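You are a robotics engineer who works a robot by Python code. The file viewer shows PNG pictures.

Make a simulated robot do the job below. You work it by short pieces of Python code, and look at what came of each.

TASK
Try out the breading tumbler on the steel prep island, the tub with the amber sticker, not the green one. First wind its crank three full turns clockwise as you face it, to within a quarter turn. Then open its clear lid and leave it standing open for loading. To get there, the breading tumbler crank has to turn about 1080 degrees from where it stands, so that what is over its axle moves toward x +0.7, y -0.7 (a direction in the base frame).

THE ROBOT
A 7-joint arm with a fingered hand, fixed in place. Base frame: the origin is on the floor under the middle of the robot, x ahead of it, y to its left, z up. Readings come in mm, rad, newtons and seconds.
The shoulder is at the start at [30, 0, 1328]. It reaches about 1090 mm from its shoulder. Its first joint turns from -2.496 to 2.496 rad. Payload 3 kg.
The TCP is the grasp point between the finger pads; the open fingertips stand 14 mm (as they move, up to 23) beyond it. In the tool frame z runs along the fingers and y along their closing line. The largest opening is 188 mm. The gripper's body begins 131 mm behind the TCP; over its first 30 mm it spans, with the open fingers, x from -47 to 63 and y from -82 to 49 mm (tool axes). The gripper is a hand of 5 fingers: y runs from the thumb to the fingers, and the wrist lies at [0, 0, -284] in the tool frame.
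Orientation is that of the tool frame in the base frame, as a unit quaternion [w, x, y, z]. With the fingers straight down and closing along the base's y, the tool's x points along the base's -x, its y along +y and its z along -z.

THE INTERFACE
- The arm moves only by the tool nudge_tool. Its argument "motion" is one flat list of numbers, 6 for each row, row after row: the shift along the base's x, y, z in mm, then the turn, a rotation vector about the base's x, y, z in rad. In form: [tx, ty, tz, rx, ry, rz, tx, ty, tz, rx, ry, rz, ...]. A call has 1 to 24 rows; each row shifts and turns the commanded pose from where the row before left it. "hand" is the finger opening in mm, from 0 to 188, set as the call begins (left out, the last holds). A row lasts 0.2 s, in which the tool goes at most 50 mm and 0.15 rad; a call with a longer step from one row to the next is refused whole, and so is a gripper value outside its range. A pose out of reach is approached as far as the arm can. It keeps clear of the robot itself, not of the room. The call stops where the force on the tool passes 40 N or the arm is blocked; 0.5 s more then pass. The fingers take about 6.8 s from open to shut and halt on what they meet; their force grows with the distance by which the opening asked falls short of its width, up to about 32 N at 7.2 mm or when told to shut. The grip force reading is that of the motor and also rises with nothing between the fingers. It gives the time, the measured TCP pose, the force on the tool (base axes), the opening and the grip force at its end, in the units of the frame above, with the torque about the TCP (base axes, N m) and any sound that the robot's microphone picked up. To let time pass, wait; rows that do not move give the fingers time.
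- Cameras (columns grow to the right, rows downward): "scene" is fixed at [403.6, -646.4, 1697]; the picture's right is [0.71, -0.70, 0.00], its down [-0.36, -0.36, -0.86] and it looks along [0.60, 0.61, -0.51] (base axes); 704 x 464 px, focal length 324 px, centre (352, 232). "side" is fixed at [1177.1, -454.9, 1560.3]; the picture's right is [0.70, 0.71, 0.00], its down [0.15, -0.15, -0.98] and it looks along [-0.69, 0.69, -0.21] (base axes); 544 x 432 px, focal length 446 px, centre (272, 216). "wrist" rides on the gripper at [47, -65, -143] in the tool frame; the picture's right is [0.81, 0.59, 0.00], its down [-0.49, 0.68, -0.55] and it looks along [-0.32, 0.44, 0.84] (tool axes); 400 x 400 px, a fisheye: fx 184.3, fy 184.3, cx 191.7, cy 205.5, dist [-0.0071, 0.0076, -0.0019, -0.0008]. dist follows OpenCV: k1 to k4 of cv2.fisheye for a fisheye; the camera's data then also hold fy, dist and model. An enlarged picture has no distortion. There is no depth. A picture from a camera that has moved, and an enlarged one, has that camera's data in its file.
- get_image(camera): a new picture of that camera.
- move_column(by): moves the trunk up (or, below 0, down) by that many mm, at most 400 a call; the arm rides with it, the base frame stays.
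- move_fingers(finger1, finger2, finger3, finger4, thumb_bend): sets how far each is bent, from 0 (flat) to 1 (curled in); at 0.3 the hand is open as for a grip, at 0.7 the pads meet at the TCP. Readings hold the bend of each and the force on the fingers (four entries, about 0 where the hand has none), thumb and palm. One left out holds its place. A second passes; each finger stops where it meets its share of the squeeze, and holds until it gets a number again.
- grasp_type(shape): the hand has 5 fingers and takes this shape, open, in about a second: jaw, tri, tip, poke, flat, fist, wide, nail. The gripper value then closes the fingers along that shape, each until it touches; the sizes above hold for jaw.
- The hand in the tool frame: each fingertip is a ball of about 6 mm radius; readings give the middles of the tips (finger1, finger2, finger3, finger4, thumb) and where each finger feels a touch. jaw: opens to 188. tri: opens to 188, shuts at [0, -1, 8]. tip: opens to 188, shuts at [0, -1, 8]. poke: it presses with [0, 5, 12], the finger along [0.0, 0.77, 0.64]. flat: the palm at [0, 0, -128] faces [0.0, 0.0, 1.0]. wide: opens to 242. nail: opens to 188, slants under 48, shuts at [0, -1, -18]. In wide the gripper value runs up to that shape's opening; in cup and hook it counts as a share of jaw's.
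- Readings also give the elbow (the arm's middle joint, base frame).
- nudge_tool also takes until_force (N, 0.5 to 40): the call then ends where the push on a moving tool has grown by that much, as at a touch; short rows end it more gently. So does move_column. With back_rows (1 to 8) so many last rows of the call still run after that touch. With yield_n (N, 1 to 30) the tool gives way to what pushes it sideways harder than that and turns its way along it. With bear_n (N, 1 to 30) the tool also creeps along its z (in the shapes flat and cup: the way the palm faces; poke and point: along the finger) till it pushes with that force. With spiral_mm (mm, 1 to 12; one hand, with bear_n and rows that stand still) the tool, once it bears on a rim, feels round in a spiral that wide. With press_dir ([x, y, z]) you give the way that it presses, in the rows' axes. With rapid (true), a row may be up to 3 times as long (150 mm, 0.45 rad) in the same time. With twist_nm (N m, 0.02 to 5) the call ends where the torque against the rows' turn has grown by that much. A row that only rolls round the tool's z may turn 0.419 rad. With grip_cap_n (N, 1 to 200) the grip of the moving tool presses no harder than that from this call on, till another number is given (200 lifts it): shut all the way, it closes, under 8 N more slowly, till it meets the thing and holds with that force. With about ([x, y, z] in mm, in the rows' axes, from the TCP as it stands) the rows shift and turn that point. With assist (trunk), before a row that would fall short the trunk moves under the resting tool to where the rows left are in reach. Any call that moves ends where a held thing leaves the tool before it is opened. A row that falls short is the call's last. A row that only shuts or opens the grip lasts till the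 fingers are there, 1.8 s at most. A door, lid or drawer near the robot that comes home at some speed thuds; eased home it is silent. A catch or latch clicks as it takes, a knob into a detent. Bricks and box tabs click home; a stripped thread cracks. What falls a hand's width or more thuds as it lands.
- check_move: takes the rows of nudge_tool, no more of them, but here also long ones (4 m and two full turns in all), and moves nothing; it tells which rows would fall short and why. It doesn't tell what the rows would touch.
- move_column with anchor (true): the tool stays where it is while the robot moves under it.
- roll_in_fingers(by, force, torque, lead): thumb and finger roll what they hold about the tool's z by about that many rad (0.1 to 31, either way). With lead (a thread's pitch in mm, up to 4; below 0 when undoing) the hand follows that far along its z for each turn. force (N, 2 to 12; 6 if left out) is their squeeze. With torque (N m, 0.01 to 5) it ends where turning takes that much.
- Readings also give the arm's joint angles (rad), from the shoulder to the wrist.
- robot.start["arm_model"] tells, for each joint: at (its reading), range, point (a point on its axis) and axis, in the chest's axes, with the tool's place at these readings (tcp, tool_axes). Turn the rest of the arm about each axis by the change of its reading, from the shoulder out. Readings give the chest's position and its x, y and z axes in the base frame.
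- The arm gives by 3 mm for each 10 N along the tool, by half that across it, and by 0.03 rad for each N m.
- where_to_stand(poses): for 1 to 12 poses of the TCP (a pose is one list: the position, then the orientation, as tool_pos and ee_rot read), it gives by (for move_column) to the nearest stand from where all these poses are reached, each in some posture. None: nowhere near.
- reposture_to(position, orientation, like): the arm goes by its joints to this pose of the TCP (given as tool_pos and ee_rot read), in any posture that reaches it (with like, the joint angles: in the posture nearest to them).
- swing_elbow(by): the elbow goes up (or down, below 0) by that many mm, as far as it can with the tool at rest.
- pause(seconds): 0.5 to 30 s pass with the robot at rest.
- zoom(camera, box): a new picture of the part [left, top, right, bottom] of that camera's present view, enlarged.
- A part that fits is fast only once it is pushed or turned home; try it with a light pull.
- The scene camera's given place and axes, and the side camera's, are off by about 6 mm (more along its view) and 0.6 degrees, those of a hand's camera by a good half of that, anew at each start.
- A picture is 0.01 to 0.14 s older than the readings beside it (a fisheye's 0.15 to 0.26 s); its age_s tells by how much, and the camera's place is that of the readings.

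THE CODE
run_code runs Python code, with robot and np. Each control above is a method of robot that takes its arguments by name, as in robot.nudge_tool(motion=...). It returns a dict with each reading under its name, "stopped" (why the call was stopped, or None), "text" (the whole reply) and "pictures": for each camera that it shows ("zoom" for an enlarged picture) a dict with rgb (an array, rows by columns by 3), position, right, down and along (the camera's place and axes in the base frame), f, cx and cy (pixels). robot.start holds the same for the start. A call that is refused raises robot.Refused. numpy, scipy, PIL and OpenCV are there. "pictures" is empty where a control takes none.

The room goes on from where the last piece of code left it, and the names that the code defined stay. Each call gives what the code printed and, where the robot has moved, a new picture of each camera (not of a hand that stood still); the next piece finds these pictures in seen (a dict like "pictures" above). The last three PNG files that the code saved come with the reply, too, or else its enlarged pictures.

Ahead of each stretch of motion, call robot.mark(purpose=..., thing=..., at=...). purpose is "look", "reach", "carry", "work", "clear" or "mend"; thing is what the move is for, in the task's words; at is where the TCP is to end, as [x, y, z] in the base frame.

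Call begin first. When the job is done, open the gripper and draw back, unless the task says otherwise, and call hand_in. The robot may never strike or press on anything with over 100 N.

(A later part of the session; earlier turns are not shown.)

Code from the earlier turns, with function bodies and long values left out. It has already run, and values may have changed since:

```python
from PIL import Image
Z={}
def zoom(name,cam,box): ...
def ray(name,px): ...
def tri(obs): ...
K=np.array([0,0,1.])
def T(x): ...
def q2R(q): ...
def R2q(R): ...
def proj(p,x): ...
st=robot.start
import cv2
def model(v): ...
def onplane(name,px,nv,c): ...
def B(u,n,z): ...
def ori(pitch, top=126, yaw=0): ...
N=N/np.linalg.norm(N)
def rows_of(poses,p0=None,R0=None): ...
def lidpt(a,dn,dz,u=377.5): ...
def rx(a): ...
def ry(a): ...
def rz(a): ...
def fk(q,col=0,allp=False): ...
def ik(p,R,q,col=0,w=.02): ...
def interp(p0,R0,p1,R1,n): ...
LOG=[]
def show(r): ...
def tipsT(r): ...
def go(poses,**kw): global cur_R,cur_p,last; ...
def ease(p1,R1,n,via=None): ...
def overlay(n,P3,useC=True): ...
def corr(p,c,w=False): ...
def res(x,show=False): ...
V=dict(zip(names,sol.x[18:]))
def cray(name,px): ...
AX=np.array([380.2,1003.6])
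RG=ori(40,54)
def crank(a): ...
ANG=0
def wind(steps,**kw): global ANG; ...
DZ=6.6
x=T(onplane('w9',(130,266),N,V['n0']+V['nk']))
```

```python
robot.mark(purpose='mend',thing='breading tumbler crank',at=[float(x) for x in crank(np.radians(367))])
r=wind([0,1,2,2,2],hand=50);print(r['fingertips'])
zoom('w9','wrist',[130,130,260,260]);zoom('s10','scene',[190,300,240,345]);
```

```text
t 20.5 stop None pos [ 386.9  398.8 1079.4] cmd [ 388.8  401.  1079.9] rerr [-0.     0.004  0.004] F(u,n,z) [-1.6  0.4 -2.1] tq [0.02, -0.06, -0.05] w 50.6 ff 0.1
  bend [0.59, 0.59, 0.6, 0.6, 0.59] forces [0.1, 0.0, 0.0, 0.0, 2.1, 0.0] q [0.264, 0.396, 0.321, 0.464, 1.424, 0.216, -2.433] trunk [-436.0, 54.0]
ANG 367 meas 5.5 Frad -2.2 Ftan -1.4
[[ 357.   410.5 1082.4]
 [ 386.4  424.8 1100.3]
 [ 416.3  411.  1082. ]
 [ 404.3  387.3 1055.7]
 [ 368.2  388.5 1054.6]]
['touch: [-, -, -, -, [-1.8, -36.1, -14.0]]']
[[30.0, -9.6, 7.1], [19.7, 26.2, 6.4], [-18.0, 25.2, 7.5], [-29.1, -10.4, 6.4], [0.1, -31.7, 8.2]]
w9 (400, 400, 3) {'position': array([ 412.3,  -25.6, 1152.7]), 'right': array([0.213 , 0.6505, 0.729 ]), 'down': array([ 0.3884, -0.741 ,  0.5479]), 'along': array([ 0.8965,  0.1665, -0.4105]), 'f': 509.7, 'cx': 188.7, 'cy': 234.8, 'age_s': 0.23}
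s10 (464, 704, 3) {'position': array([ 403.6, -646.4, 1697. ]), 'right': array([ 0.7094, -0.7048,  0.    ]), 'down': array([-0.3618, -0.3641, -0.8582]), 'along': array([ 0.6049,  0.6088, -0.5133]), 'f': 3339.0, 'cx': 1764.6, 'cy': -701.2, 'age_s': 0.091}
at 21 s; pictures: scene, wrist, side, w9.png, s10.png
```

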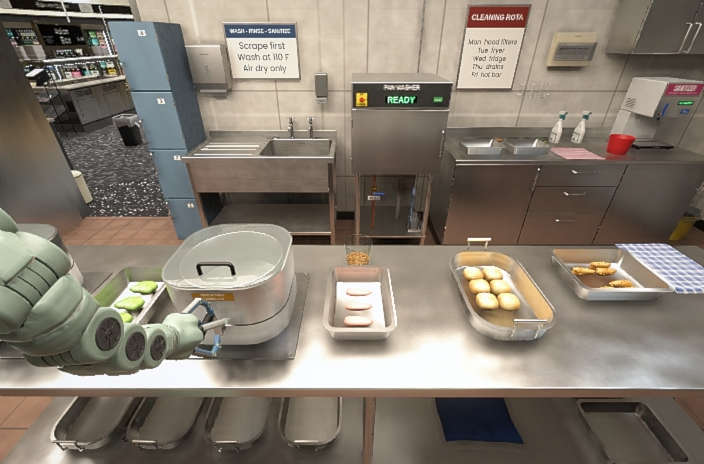

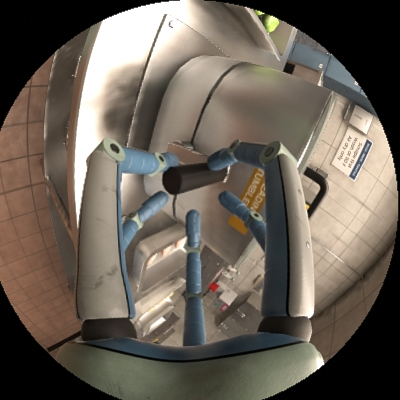

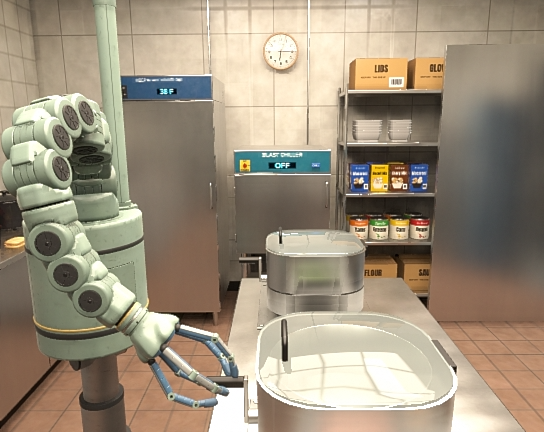

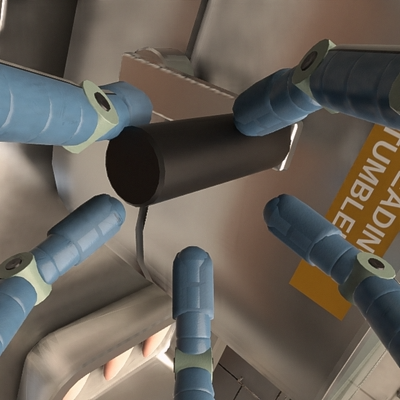

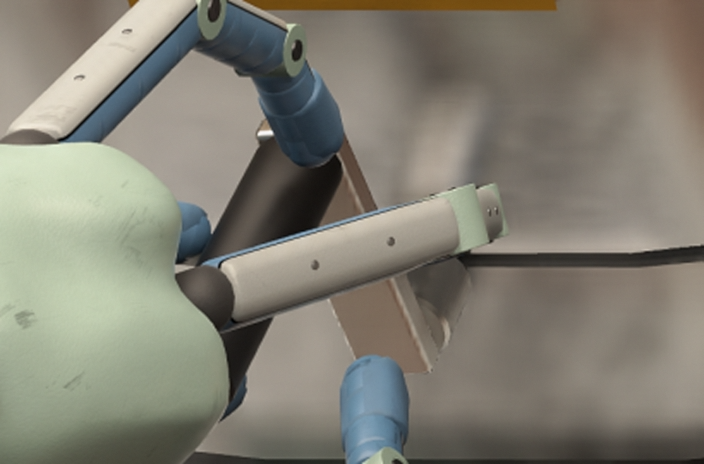

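```python
def fing(**kw):
    global last
    r=robot.move_fingers(**kw);last=r;show(r);print(r['fingertips']);print(tipsT(r));print([l for l in r['text'].split('\n') if 'sound' in l or 'heard' in l or 'touch' in l]);return r
r=fing(finger1=.646,finger2=.625,finger3=.646,finger4=.636,thumb_bend=.636)
zoom('w9','wrist',[130,130,260,260]);zoom('s10','scene',[190,300,240,345]);
```

```text
t 21.9 stop None pos [ 389.3  399.6 1079. ] cmd [ 388.8  401.  1079.9] rerr [-0.     0.004  0.004] F(u,n,z) [-1.2  1.1  0.9] tq [0.03, 0.01, 0.03] w 8.2 ff 0.8
  bend [0.66, 0.62, 0.64, 0.63, 0.65] forces [1.8, 0.0, 0.0, 0.0, 0.0, 0.0] q [0.265, 0.396, 0.318, 0.463, 1.422, 0.218, -2.426] trunk [-436.0, 54.0]
[[15.8, -4.4, 5.7], [14.7, 21.3, 6.8], [-12.2, 16.5, 7.0], [-20.6, -7.4, 7.0], [0.1, -21.6, 8.5]]
[[ 373.9  407.6 1079.7]
 [ 389.9  421.5 1094.4]
 [ 408.8  409.  1079.1]
 [ 401.5  393.3 1060.6]
 [ 376.4  394.8 1060.2]]
['touch: [[11.5, -2.6, 7.1], -, -, -, -]']
w9 (400, 400, 3) {'position': array([ 414.9,  -25.9, 1153.9]), 'right': array([0.2134, 0.6521, 0.7275]), 'down': array([ 0.3881, -0.74  ,  0.5494]), 'along': array([ 0.8966,  0.1651, -0.4109]), 'f': 509.7, 'cx': 188.7, 'cy': 234.8, 'age_s': 0.222}
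s10 (464, 704, 3) {'position': array([ 403.6, -646.4, 1697. ]), 'right': array([ 0.7094, -0.7048,  0.    ]), 'down': array([-0.3618, -0.3641, -0.8582]), 'along': array([ 0.6049,  0.6088, -0.5133]), 'f': 3339.0, 'cx': 1764.6, 'cy': -701.2, 'age_s': 0.05}
at 22 s; pictures: scene, wrist, side, w9.png, s10.png
```

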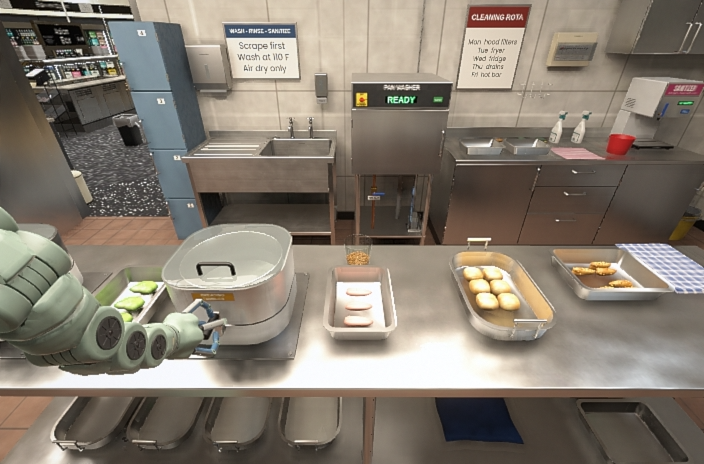

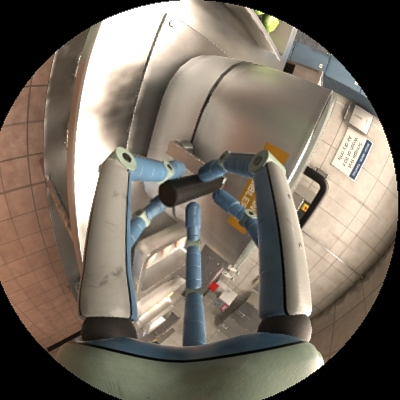

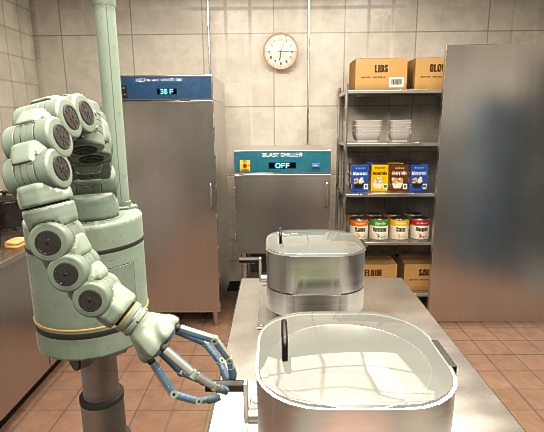

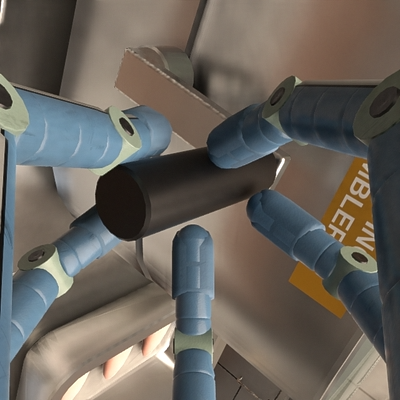

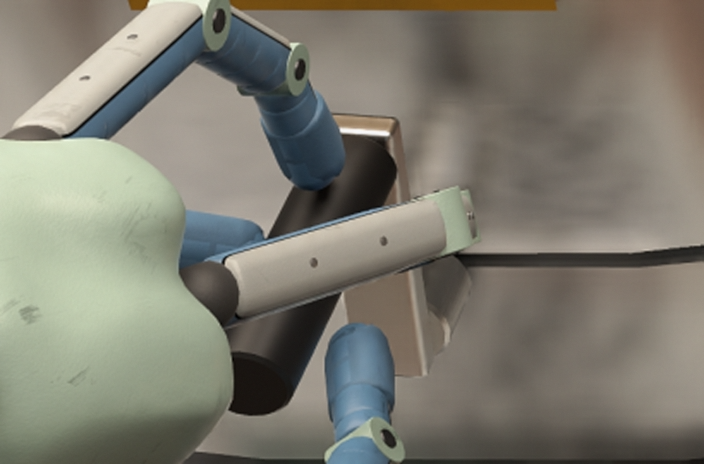

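```python
robot.mark(purpose='work',thing='breading tumbler crank',at=[float(x) for x in crank(0)])
DZ=5.6
def snap(tag):
    a=robot.zoom(camera='wrist',box=[130,130,260,260])['pictures']['zoom'];b=robot.zoom(camera='scene',box=[160,290,270,385])['pictures']['zoom']
    Z['w'+tag]=a;Z['s'+tag]=b
    Image.fromarray(np.hstack([cv2.resize(a['rgb'],(464,464)),b['rgb']])).save('snap'+tag+'.png')
r=wind([5,10]+[14]*14+[12]);snap('a')
ok=lambda r: (not r['stopped']) and np.linalg.norm(r['force'])<10 and max(r['finger forces'])<10 and max(r['finger forces'])>.5 and min(r['bend'])>.605
if ok(r):
    r=wind([10]+[14]*8+[8]);snap('b')
```

```text
t 25.9 stop None pos [328.1 399.4 962.4] cmd [326.4 401.  964.1] rerr [-0.     0.001 -0.001] F(u,n,z) [ 2.  -0.8 -0.8] tq [0.0, -0.02, -0.01] w 9.8 ff 1.6
  bend [0.64, 0.62, 0.64, 0.62, 0.65] forces [0.0, 0.0, 0.5, 2.5, 0.0, 0.0] q [0.052, 0.52, 0.398, 0.435, 1.646, 0.288, -2.723] trunk [-436.0, 54.0]
ANG 590 meas 228.1 Frad -1.0 Ftan -1.9
[[309.  409.6 962.3]
 [327.8 421.5 976.8]
 [347.6 409.  961.8]
 [341.7 392.8 942.8]
 [315.3 394.7 943.6]]
['touch: [-, -, [-8.4, 11.8, 9.2], [-19.0, -5.8, 6.4], -]']
time: 28.4
tool_pos: [523.3, 48.2, 1079.7]
ee_rot: [0.01, 0.592, 0.685, 0.425]
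force: [2.1, -1.2, -2.7]
ft_torque: [-0.02, -0.07, -0.02]
grip_width: 13.6
finger_force: 2.1
shape: fingers
bend: [0.64, 0.62, 0.63, 0.59, 0.64]
finger forces: [0.1, 0.0, 0.1, 3.6, 0.0, 0.0]
fingertips: [[19.3, -6.0, 7.9], [15.1, 20.3, 7.7], [-13.2, 16.8, 7.4], [-29.6, -10.3, 10.1], [-1.0, -26.7, 10.9]]
touch: [-, -, -, [-26.4, -8.8, 7.0], -]
joint angles: [0.255, 0.389, 0.353, 0.504, 1.515, 0.202, -2.594]
elbow: [323.4, -198.8, 1473.4]
joints allow a turn about the tool's z of: [5.585, -0.698]
trunk travel left (down, up): [-436.0, 54.0]
chest position: [-2.5, 2.5, 1411.8]
chest axes: [[1.0, -0.0001, 0.0017], [0.0001, 1.0, -0.0015], [-0.0017, 0.0015, 1.0]]
stops so far: 1, the hardest at 44 N
stopped in row 10: the force on the tool passed its limit at 44 N (the readings are from after the stop); the commanded pose is now the measured one
t 28.4 stop stopped in row 10: the force on the tool passed its limit at 44 N (the readings are from after the stop); the commanded pose is now the measured one pos [ 335.9  404.1 1079.7] cmd [ 335.9  404.1 1079.7] rerr [0. 0. 0.] F(u,n,z) [ 2.3  0.6 -2.7] tq [-0.02, -0.07, -0.02] w 13.6 ff 2.1
  bend [0.64, 0.62, 0.63, 0.59, 0.64] forces [0.1, 0.0, 0.1, 3.6, 0.0, 0.0] q [0.255, 0.389, 0.353, 0.504, 1.515, 0.202, -2.594] trunk [-436.0, 54.0]
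ANG 590 meas 327.9 Frad -3.5 Ftan 0.5
[[ 316.7  414.1 1080.5]
 [ 336.1  426.2 1094.2]
 [ 356.4  413.7 1078.5]
 [ 352.7  395.6 1052.6]
 [ 320.   398.1 1056.4]]
['touch: [-, -, -, [-26.4, -8.8, 7.0], -]']
at 28 s; hardest force stop 44 N; pictures: scene, wrist, side, snapa.png, snapb.png
```

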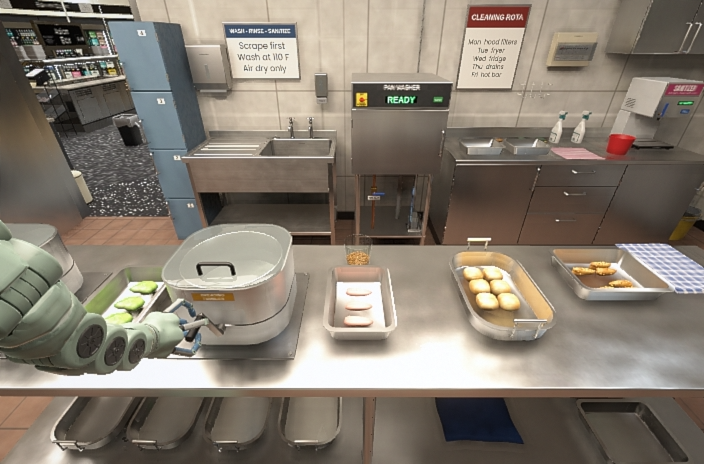

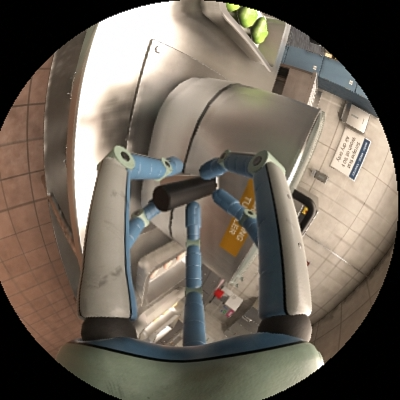

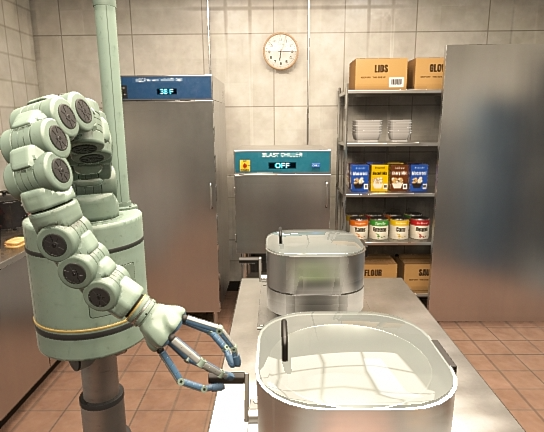

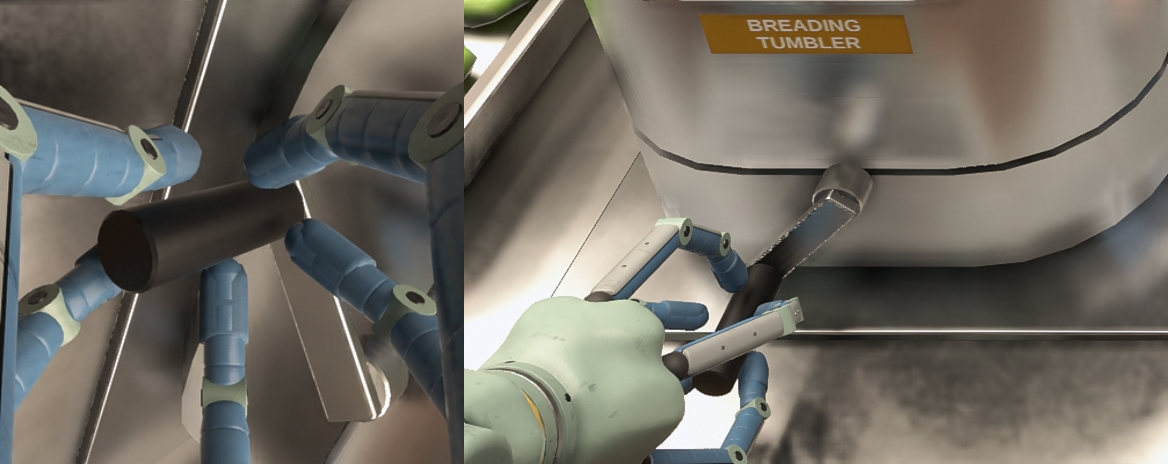

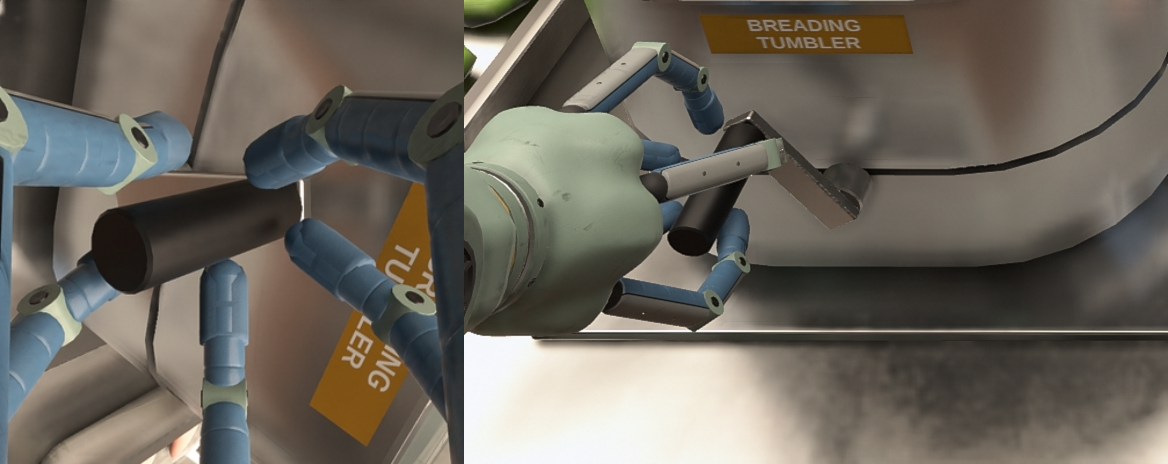

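```python
def wpose(p):
    A=np.c_[p['right'],p['down'],p['along']];p0=robot.start['pictures']['wrist'];A0=np.c_[p0['right'],p0['down'],p0['along']];R0=q2R(st['ee_rot'])
    R=A@A0.T@R0;c=R0.T@(p0['position']-np.array(st['tool_pos']));return p['position']-R@c,R
print(T(wpose(Z['wb'])[0]),T(wpose(seen['wrist'])[0]))
zoom('s11','scene',[170,295,240,355]);zoom('d11','side',[160,335,280,432]);zoom('d12','side',[0,80,250,400]);
r=robot.get_image(camera='wrist');print(T(wpose(r['pictures']['wrist'])[0]),r.keys())
x=T(onplane('sb',(689-464,241),N,V['n0']+V['nk']));print(x,np.degrees(np.arctan2(x[0]-AX[0],x[2]-AX[1])),np.hypot(x[0]-AX[0],x[2]-AX[1]))
x=T(onplane('sa',(714-464,381),N,V['n0']+V['nk']));print(x,np.degrees(np.arctan2(x[0]-AX[0],x[2]-AX[1])),np.hypot(x[0]-AX[0],x[2]-AX[1]))
for L in LOG: print(L['time'],T(np.array(L['tool_pos'])),T(fk(np.array(L['joint angles']))[0]),L['chest position'],L['joint angles'])
q=np.array(LOG[-2]['joint angles'])
for a in range(230,380,14):
    q,e,er=ik(crank(np.radians(a)),RG,q);print(a,np.round(q,3),round(e,1))
```

```text
[ 336.8  406.3 1079.5] [ 336.8  406.3 1079.5]
s11 (464, 704, 3) {'position': array([ 403.6, -646.4, 1697. ]), 'right': array([ 0.7094, -0.7048,  0.    ]), 'down': array([-0.3618, -0.3641, -0.8582]), 'along': array([ 0.6049,  0.6088, -0.5133]), 'f': 2504.2, 'cx': 1488.8, 'cy': -487.2, 'age_s': 0.111}
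d11 (432, 544, 3) {'position': array([1177.1, -454.9, 1560.3]), 'right': array([0.7038, 0.7104, 0.    ]), 'down': array([ 0.1484, -0.147 , -0.9779]), 'along': array([-0.6947,  0.6882, -0.2089]), 'f': 1985.0, 'cx': 503.6, 'cy': -530.0, 'age_s': 0.103}
d12 (432, 544, 3) {'position': array([1177.1, -454.9, 1560.3]), 'right': array([0.7038, 0.7104, 0.    ]), 'down': array([ 0.1484, -0.147 , -0.9779]), 'along': array([-0.6947,  0.6882, -0.2089]), 'f': 601.7, 'cx': 367.2, 'cy': 183.6, 'age_s': 0.103}
[ 336.8  406.3 1079.5] dict_keys(['stopped', 'text', 'taken', 'pictures'])
[ 347.1  371.7 1066.3] -27.830052080103027 70.90063469391504
[332.3 371.7 957.2] -134.08869117911632 66.68860472374568
5.3 [ 377.2  325.1 1081.7] [ 375.5  325.4 1083.1] [0.0, 0.1, 1413.4] [0.269, 0.387, 0.639, 0.449, 0.618, 0.202, -2.189]
7.1 [ 379.6  399.2 1078.9] [ 377.2  399.9 1079. ] [0.4, 0.5, 1411.6] [0.124, 0.386, 0.501, 0.454, 1.145, 0.182, -2.346]
9.3 [ 380.4  400.6 1078.4] [ 376.3  401.2 1080.1] [0.3, 0.7, 1411.7] [0.122, 0.387, 0.506, 0.454, 1.143, 0.185, -2.353]
12.8 [428.6 398.1 956. ] [424.8 396.9 958.2] [0.6, 0.1, 1411.6] [-0.037, 0.574, 0.412, 0.295, 1.405, 0.346, -2.164]
17.4 [ 374.1  399.2 1070.5] [ 370.   397.6 1070.3] [1.4, -0.7, 1412.4] [0.255, 0.401, 0.335, 0.471, 1.44, 0.215, -2.473]
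20.5 [ 386.9  398.8 1079.4] [ 383.9  397.9 1077.2] [-0.1, 0.6, 1413.0] [0.264, 0.396, 0.321, 0.464, 1.424, 0.216, -2.433]
25.9 [328.1 399.4 962.4] [322.8 396.6 962.4] [0.4, 0.3, 1413.0] [0.052, 0.52, 0.398, 0.435, 1.646, 0.288, -2.723]
28.4 [ 335.9  404.1 1079.7] [ 335.3  402.7 1077.9] [-2.5, 2.5, 1411.8] [0.255, 0.389, 0.353, 0.504, 1.515, 0.202, -2.594]
230 [ 0.046  0.519  0.393  0.432  1.649  0.288 -2.704] 0.0
244 [ 0.062  0.5    0.413  0.454  1.648  0.273 -2.774] 0.0
258 [ 0.089  0.48   0.427  0.474  1.648  0.255 -2.833] 0.0
272 [ 0.123  0.459  0.435  0.491  1.648  0.236 -2.874] 0.0
286 [ 0.157  0.439  0.435  0.503  1.645  0.22  -2.887] 0.0
300 [ 0.187  0.422  0.426  0.509  1.631  0.207 -2.864] 0.0
314 [ 0.212  0.407  0.409  0.509  1.602  0.2   -2.803] 0.0
328 [ 0.232  0.396  0.385  0.503  1.56   0.199 -2.711] 0.0
342 [ 0.247  0.391  0.357  0.491  1.513  0.203 -2.603] 0.0
356 [ 0.259  0.392  0.328  0.475  1.466  0.212 -2.494] 0.0
370 [ 0.269  0.399  0.301  0.455  1.427  0.224 -2.395] 0.0
at 28 s; pictures: s11.png, d11.png, d12.png
```

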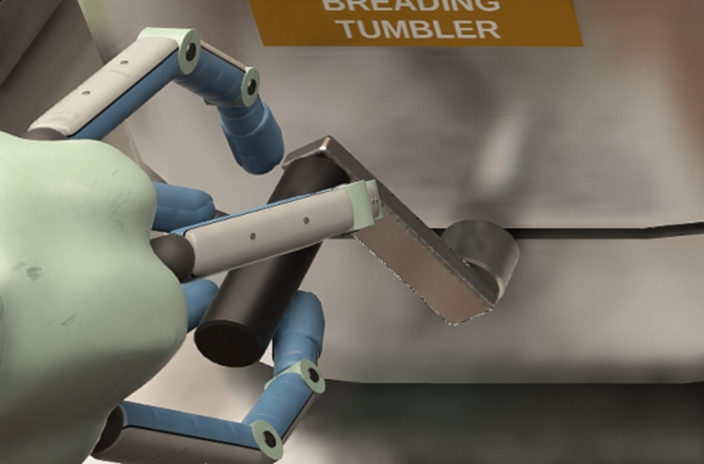

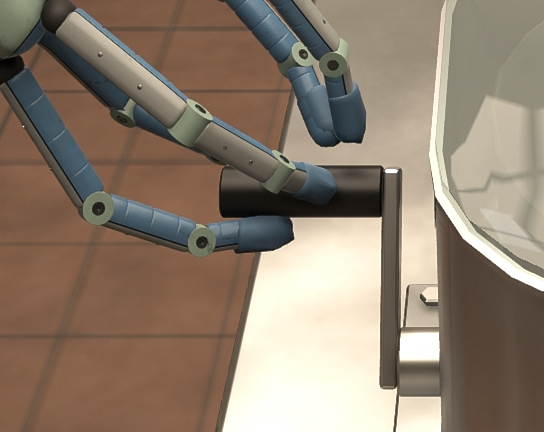

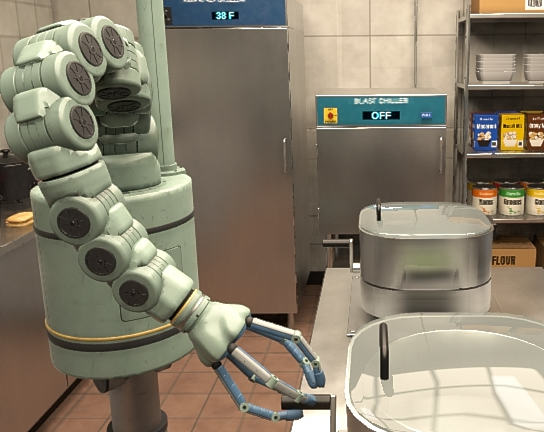

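```python
ANG=692.;DZ=5.0
robot.mark(purpose='mend',thing='breading tumbler crank',at=[float(x) for x in crank(np.radians(ANG))])
r=go(ease(crank(np.radians(ANG)),RG,4));print(tipsT(r))
r=fing(finger1=.664,finger2=.641,finger3=.664,finger4=.657,thumb_bend=.657);print(r['chest position']);snap('c')
print(robot.check_move(motion=rows_of([(crank(np.radians(a)),RG) for a in np.linspace(ANG,1080,25)[1:]]))['text'])
```

```text
t 29.8 stop None pos [ 349.   400.2 1071.5] cmd [ 347.2  401.  1070.6] rerr [ 0.001 -0.001  0.004] F(u,n,z) [-0.6 -0.3  0.4] tq [-0.03, -0.01, 0.02] w 14.1 ff 0.3
  bend [0.64, 0.62, 0.64, 0.63, 0.64] forces [0.1, 0.1, 0.0, 0.0, 0.0, 0.1] q [0.227, 0.396, 0.398, 0.501, 1.524, 0.195, -2.693] trunk [-436.0, 54.0]
[[ 329.8  410.4 1071.4]
 [ 348.7  422.4 1086. ]
 [ 368.7  410.6 1071.7]
 [ 362.3  394.5 1052.3]
 [ 332.8  393.6 1047.1]]
t 30.9 stop None pos [ 347.5  401.1 1070.5] cmd [ 347.2  401.  1070.6] rerr [ 0.004 -0.008  0.003] F(u,n,z) [-2.8  1.   1.4] tq [0.08, -0.07, -0.04] w 4.7 ff 7.0
  bend [0.66, 0.64, 0.66, 0.65, 0.64] forces [3.8, 4.0, 0.5, 0.6, 3.5, 0.0] q [0.227, 0.396, 0.4, 0.501, 1.522, 0.195, -2.697] trunk [-436.0, 54.0]
[[15.4, -5.6, 7.0], [11.5, 16.8, 8.0], [-9.7, 14.3, 7.8], [-18.8, -6.0, 8.0], [-0.2, -18.3, 6.8]]
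[[ 331.8  409.4 1069.5]
 [ 348.   420.3 1081.1]
 [ 363.8  410.9 1070.1]
 [ 359.3  397.2 1053.2]
 [ 337.   396.9 1054.6]]
['touch: [[11.0, -2.5, 7.8], [9.6, 16.7, 11.8], [-6.4, 9.7, 8.6], [-13.2, -4.8, 5.1], [-2.5, -15.8, 0.8]]']
[-0.6, 1.0, 1412.2]
every row is in reach
fingertips at the last pose, as now bent (base frame): [[548.0, 30.0, 1078.0], [566.0, 27.0, 1090.0], [571.0, 9.0, 1078.0], [558.0, 3.0, 1062.0], [542.0, 18.0, 1063.0]]
at 31 s; pictures: scene, wrist, side, snapc.png
```

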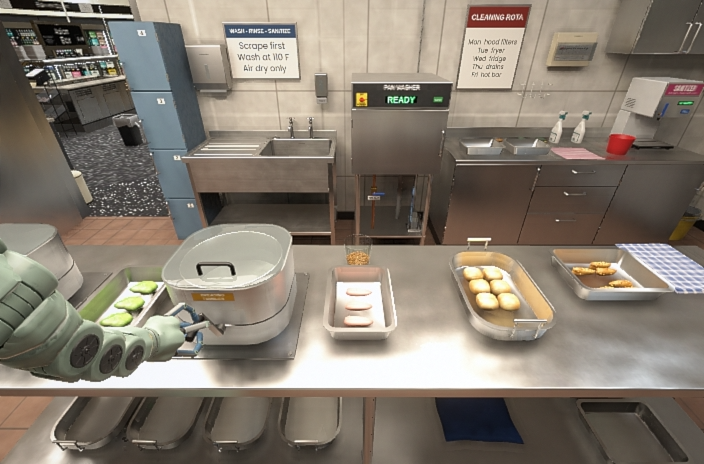

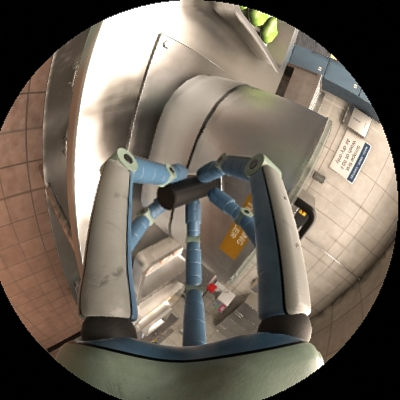

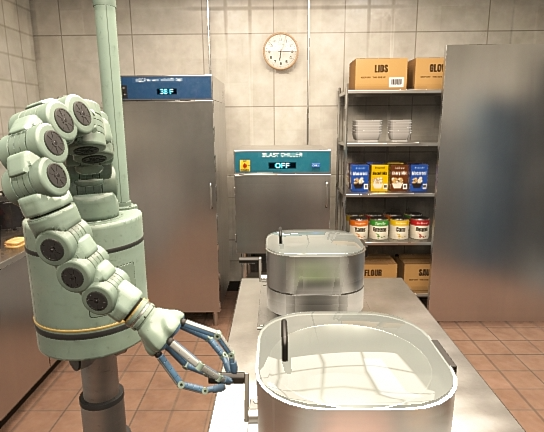

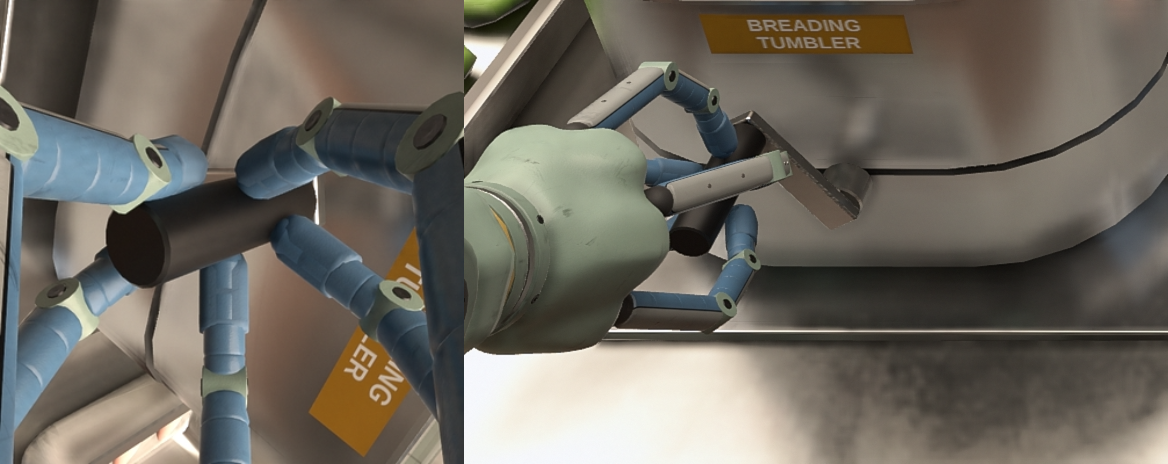

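```python
robot.mark(purpose='work',thing='breading tumbler crank',at=[float(x) for x in crank(0)])
R0=np.hypot(*np.array(last['fingertips'])[:,:2].T)
def ok(r):
    d=np.hypot(*np.array(r['fingertips'])[:,:2].T)-R0;print('dr',np.round(d,1),'chest',r['chest position'])
    return (not r['stopped']) and np.linalg.norm(r['force'])<10 and max(r['finger forces'])<14 and abs(d).max()<3.5
r=wind([3,6]+[8]*9+[5,2]);snap('a')
if ok(r):
    r=wind([3,6]+[8]*13+[5,2]);snap('b');ok(r)
```

```text
t 34.0 stop None pos [ 442.5  400.4 1042.7] cmd [ 441.   401.  1043.7] rerr [-0.001 -0.003  0.003] F(u,n,z) [ 1.8  0.1 -1.1] tq [-0.04, 0.01, -0.02] w 5.8 ff 1.6
  bend [0.65, 0.63, 0.66, 0.64, 0.65] forces [0.2, 0.0, 0.9, 1.5, 0.0, 0.0] q [0.326, 0.457, 0.199, 0.382, 1.422, 0.269, -2.208] trunk [-436.0, 54.0]
ANG 780.0 meas 61.3 Frad 1.1 Ftan 1.8
[[ 426.3  410.5 1041.9]
 [ 442.   421.7 1054.3]
 [ 456.7  408.8 1042.4]
 [ 454.3  396.3 1025.4]
 [ 431.3  396.4 1025.7]]
['touch: [-, -, [-7.0, 9.6, 8.6], [-14.2, -5.4, 5.8], -]']
dr [ 0.9  2.2 -2.2  0.   0.9] chest [-0.2, 0.6, 1412.1]
t 38.0 stop None pos [380.4 401.5 939.1] cmd [380.2 401.  938.4] rerr [-0.001 -0.003  0.003] F(u,n,z) [1.6 0.1 2.2] tq [0.01, -0.05, -0.04] w 4.3 ff 2.1
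  bend [0.66, 0.63, 0.64, 0.64, 0.65] forces [0.0, 2.3, 2.3, 0.5, 0.0, 0.1] q [0.161, 0.557, 0.262, 0.365, 1.653, 0.307, -2.48] trunk [-436.0, 54.0]
ANG 900.0 meas 179.8 Frad -2.2 Ftan -1.6
[[366.2 410.4 936.7]
 [379.5 421.5 951.3]
 [398.4 411.8 938.3]
 [392.2 397.5 921.8]
 [369.7 397.  923.4]]
['touch: [-, [11.8, 17.3, 10.9], [-8.3, 12.0, 9.6], [-14.0, -5.3, 4.9], -]']
dr [-1.6  1.9  1.7  0.   0.1] chest [-0.4, 0.6, 1412.2]
at 38 s; pictures: scene, wrist, side, snapa.png, snapb.png
```

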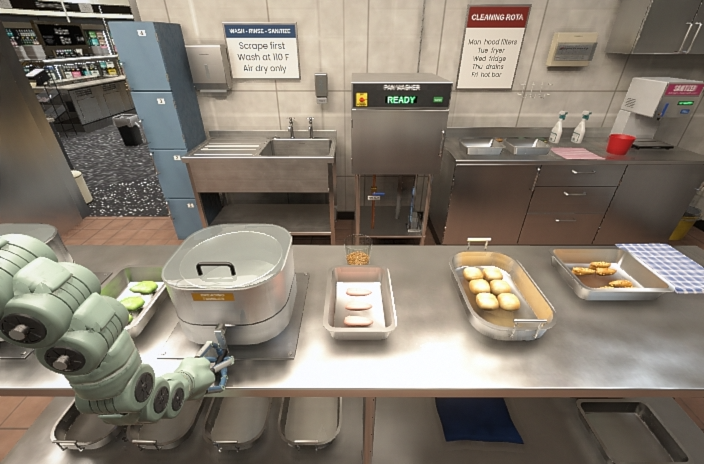

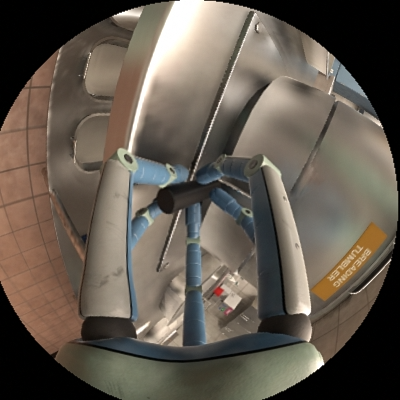

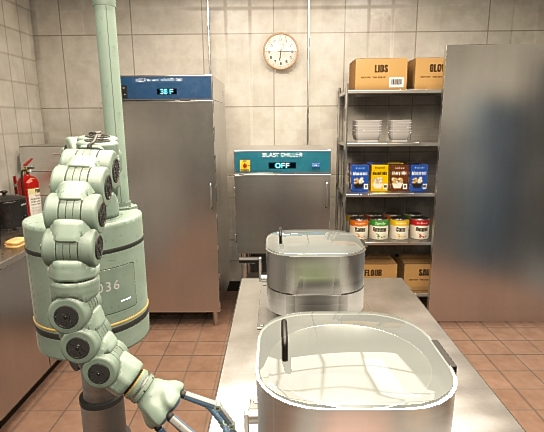

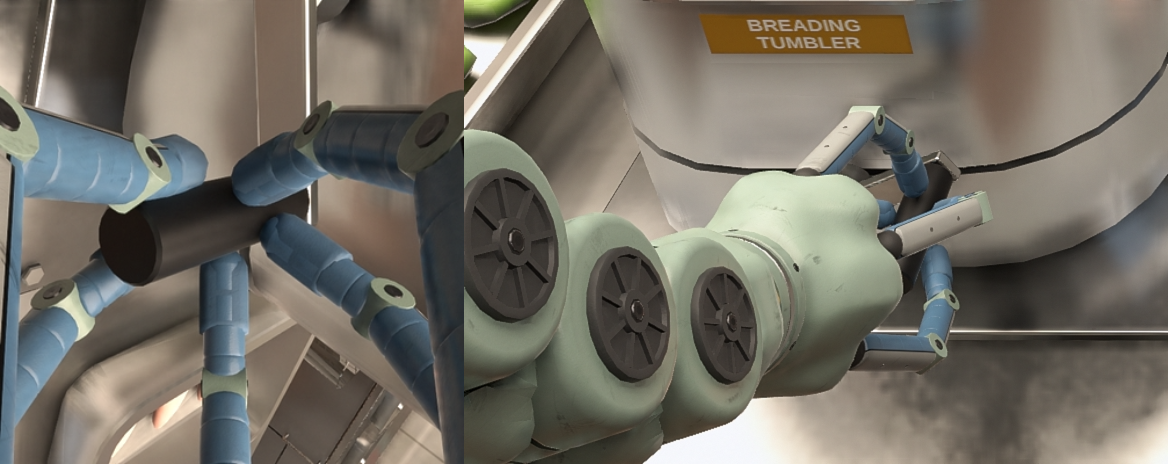

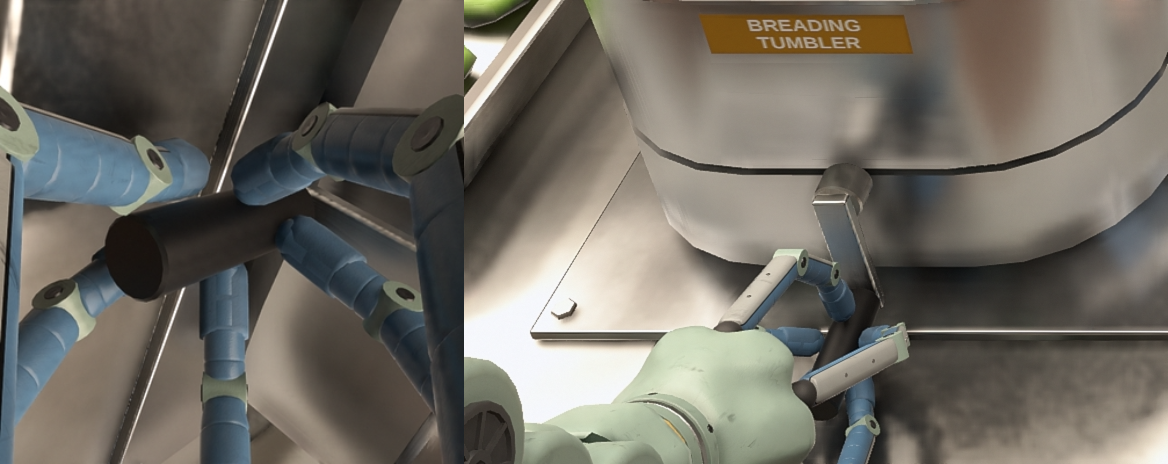

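```python
r=wind([3,6]+[8]*7+[6,4]);snap('a')
if ok(r):
    r=wind([5]*21,until_force=14);snap('b');ok(r)
```

```text
t 40.9 stop None pos [313.  400.9 990.6] cmd [312.4 401.  990.4] rerr [-0.002 -0.005  0.002] F(u,n,z) [-0.1  0.6 -2.1] tq [-0.02, -0.06, -0.08] w 6.3 ff 3.9
  bend [0.66, 0.68, 0.66, 0.63, 0.64] forces [0.0, 0.1, 0.9, 3.6, 3.6, 0.0] q [0.084, 0.485, 0.431, 0.473, 1.649, 0.258, -2.845] trunk [-436.0, 54.0]
ANG 975.0 meas 255.0 Frad 0.6 Ftan -2.0
[[297.5 410.3 988.5]
 [313.4 412.1 997.4]
 [327.8 409.6 989.7]
 [326.6 395.9 970.9]
 [301.6 396.8 972.4]]
['touch: [-, -, [-6.6, 7.3, 9.6], [-17.9, -7.7, 7.9], [-3.0, -16.7, 7.1]]']
dr [-0.3 -8.  -1.7  3.1  1.8] chest [-0.1, 0.7, 1412.2]
at 41 s; pictures: scene, wrist, side, snapa.png
```

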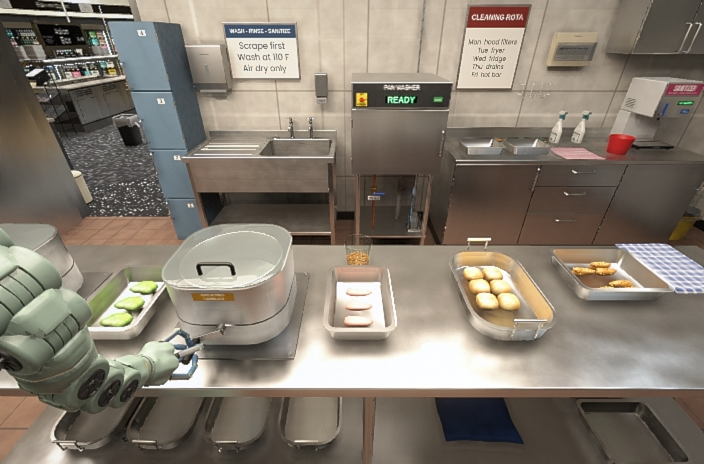

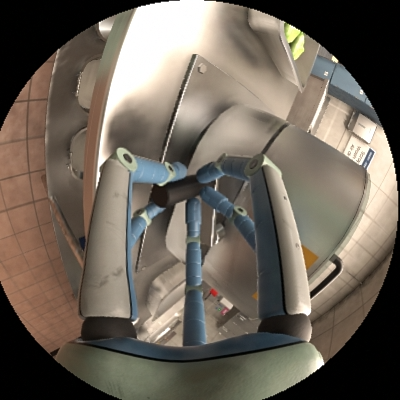

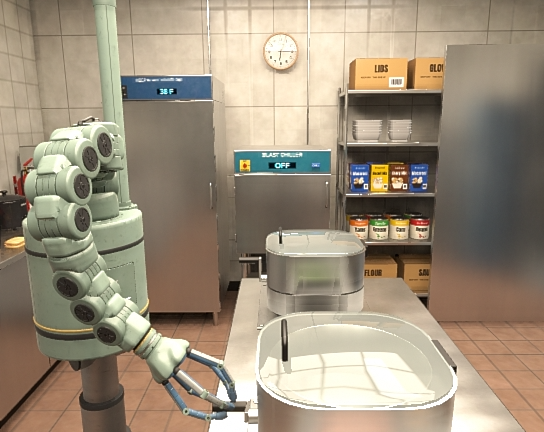

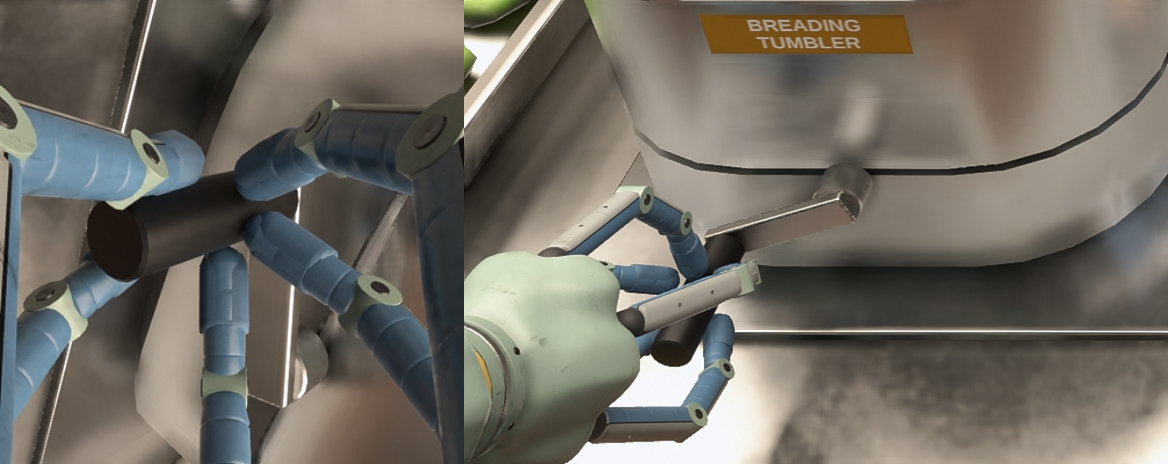

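```python
r=fing(finger2=.60)
DZ=6.5
r=wind([4]+[5]*20+[2],until_force=14);snap('b');ok(r)
```

```text
t 42.0 stop None pos [312.4 400.1 991.6] cmd [312.4 401.  990.4] rerr [ 0.    -0.002 -0.   ] F(u,n,z) [-0.1 -0.1 -1.9] tq [0.03, 0.03, 0.0] w 5.1 ff 7.3
  bend [0.66, 0.6, 0.66, 0.63, 0.66] forces [0.1, 0.1, 2.7, 4.9, 7.6, 0.0] q [0.086, 0.485, 0.431, 0.473, 1.646, 0.258, -2.845] trunk [-436.0, 54.0]
[[15.1, -5.5, 8.5], [17.2, 23.6, 7.0], [-8.6, 12.4, 8.1], [-21.6, -6.5, 9.4], [-0.4, -17.7, 8.0]]
[[ 297.   409.4  989.5]
 [ 312.3  424.2 1009.5]
 [ 326.6  409.5  990.2]
 [ 326.1  395.8  971.8]
 [ 302.3  396.9  975.3]]
['touch: [-, -, [-6.5, 9.0, 8.9], [-18.1, -7.1, 8.0], [-2.5, -15.3, 7.0]]']
t 47.9 stop None pos [ 382.1  402.6 1079.6] cmd [ 381.4  401.  1080.3] rerr [-0.002 -0.002  0.002] F(u,n,z) [-1.1 -0.8 -3.7] tq [0.02, 0.04, 0.04] w 0.0 ff 2.6
  bend [0.69, 0.6, 0.63, 0.63, 0.65] forces [0.6, 0.1, 1.3, 0.9, 2.8, 0.0] q [0.298, 0.396, 0.274, 0.475, 1.527, 0.225, -2.494] trunk [-436.0, 54.0]
ANG 1081.0 meas 1.6 Frad -3.7 Ftan -1.0
[[ 372.9  407.9 1078.4]
 [ 382.   426.8 1097.5]
 [ 403.3  413.8 1079.1]
 [ 395.6  396.4 1060.4]
 [ 374.9  399.9 1068.9]]
['touch: [[5.4, -0.8, 6.9], -, [-10.8, 15.0, 8.6], [-18.3, -5.0, 4.3], [-1.9, -9.2, 4.1]]']
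dr [-6.9  8.8  5.   3.4 -6. ] chest [-0.6, 0.2, 1413.6]
at 48 s; pictures: scene, wrist, side, snapb.png
```

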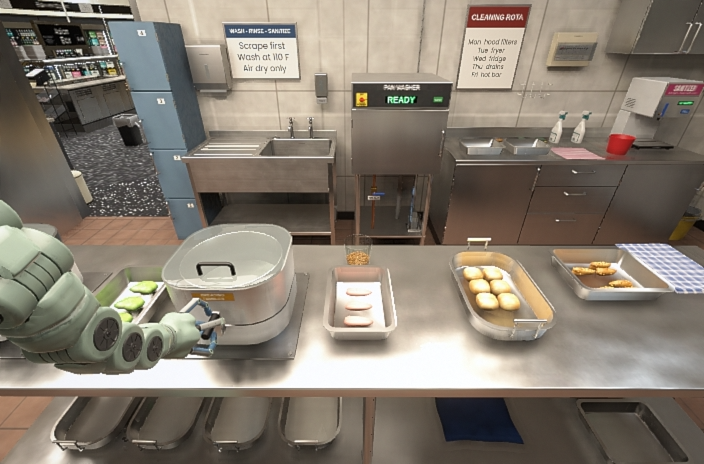

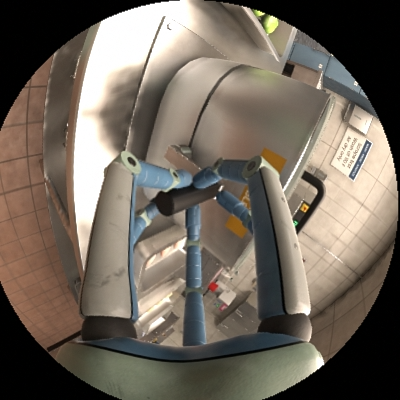

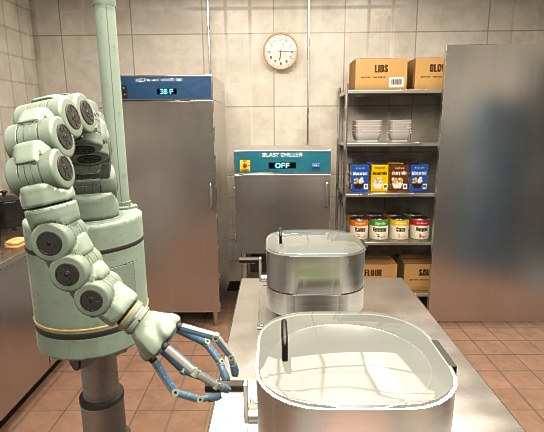

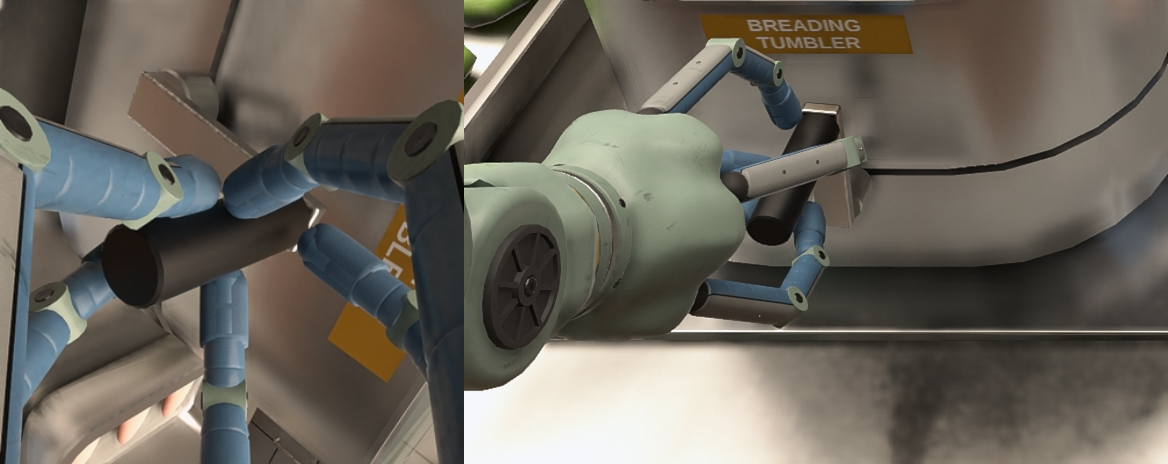

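```python
robot.mark(purpose='clear',thing='breading tumbler crank',at=[float(x) for x in B(384,350,1090)])
r=fing(finger1=.56,finger2=.56,finger3=.56,finger4=.56,thumb_bend=.56);snap('b')
for px in [(113,153),(150,153),(210,160),(271,167),(302,181),(325,207),(333,237),(328,275),(321,312),(310,338),(289,356),(190,362),(131,355),(101,342),(81,318),(73,288),(72,250),(73,213),(86,180)]:
    x=T(onplane('w1',px,K,1146));print(px,x,np.round(x[:2]-[380.2,471],0))
for px in [(358,274),(248,119),(403,277),(286,119)]: print('hinge',px,T(onplane('d4',px,K,1140)))
```

```text
t 49.2 stop None pos [ 382.7  400.4 1079.5] cmd [ 381.4  401.  1080.3] rerr [-0.002 -0.002  0.002] F(u,n,z) [ 0.4 -2.1 -0.2] tq [-0.02, 0.0, 0.02] w 28.0 ff 0.0
  bend [0.58, 0.56, 0.56, 0.56, 0.56] forces [0.1, 0.0, 0.0, 0.1, 0.1, 0.0] q [0.3, 0.396, 0.272, 0.473, 1.527, 0.225, -2.492] trunk [-436.0, 54.0]
[[32.4, -9.8, 6.5], [22.5, 31.0, 7.6], [-23.1, 31.2, 8.2], [-37.1, -12.4, 7.5], [0.1, -38.0, 8.0]]
[[ 350.7  412.4 1083.7]
 [ 382.6  430.8 1104. ]
 [ 419.7  414.2 1083.3]
 [ 405.5  385.7 1050.4]
 [ 360.4  386.7 1050.8]]
[]
(113, 153) [ 495.  479. 1146.] [115.   8.]
(150, 153) [ 453.9  472.6 1146. ] [74.  2.]
(210, 160) [ 386.   470.9 1146. ] [ 6. -0.]
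(271, 167) [ 315.9  469.  1146. ] [-64.  -2.]
(302, 181) [ 276.9  481.4 1146. ] [-103.   10.]
(325, 207) [ 241.9  512.1 1146. ] [-138.   41.]
(333, 237) [ 221.5  553.6 1146. ] [-159.   83.]
(328, 275) [ 213.   614.1 1146. ] [-167.  143.]
(321, 312) [ 206.7  679.9 1146. ] [-174.  209.]
(310, 338) [ 210.5  731.9 1146. ] [-170.  261.]
(289, 356) [ 233.   773.4 1146. ] [-147.  302.]
(190, 362) [ 376.8  808.8 1146. ] [ -3. 338.]
(131, 355) [ 464.4  807.  1146. ] [ 84. 336.]
(101, 342) [ 508.2  786.2 1146. ] [128. 315.]
(81, 318) [ 535.9  742.4 1146. ] [156. 271.]
(73, 288) [ 545.3  688.3 1146. ] [165. 217.]
(72, 250) [ 544.7  624.2 1146. ] [165. 153.]
(73, 213) [ 541.8  567.3 1146. ] [162.  96.]
(86, 180) [ 525.6  518.8 1146. ] [145.  48.]
hinge (358, 274) [ 428.8  811.7 1140. ]
hinge (248, 119) [ 333.2  811.7 1140. ]
hinge (403, 277) [ 430.4  824.2 1140. ]
hinge (286, 119) [ 333.2  824.2 1140. ]
at 49 s; pictures: scene, wrist, side, snapb.png
```

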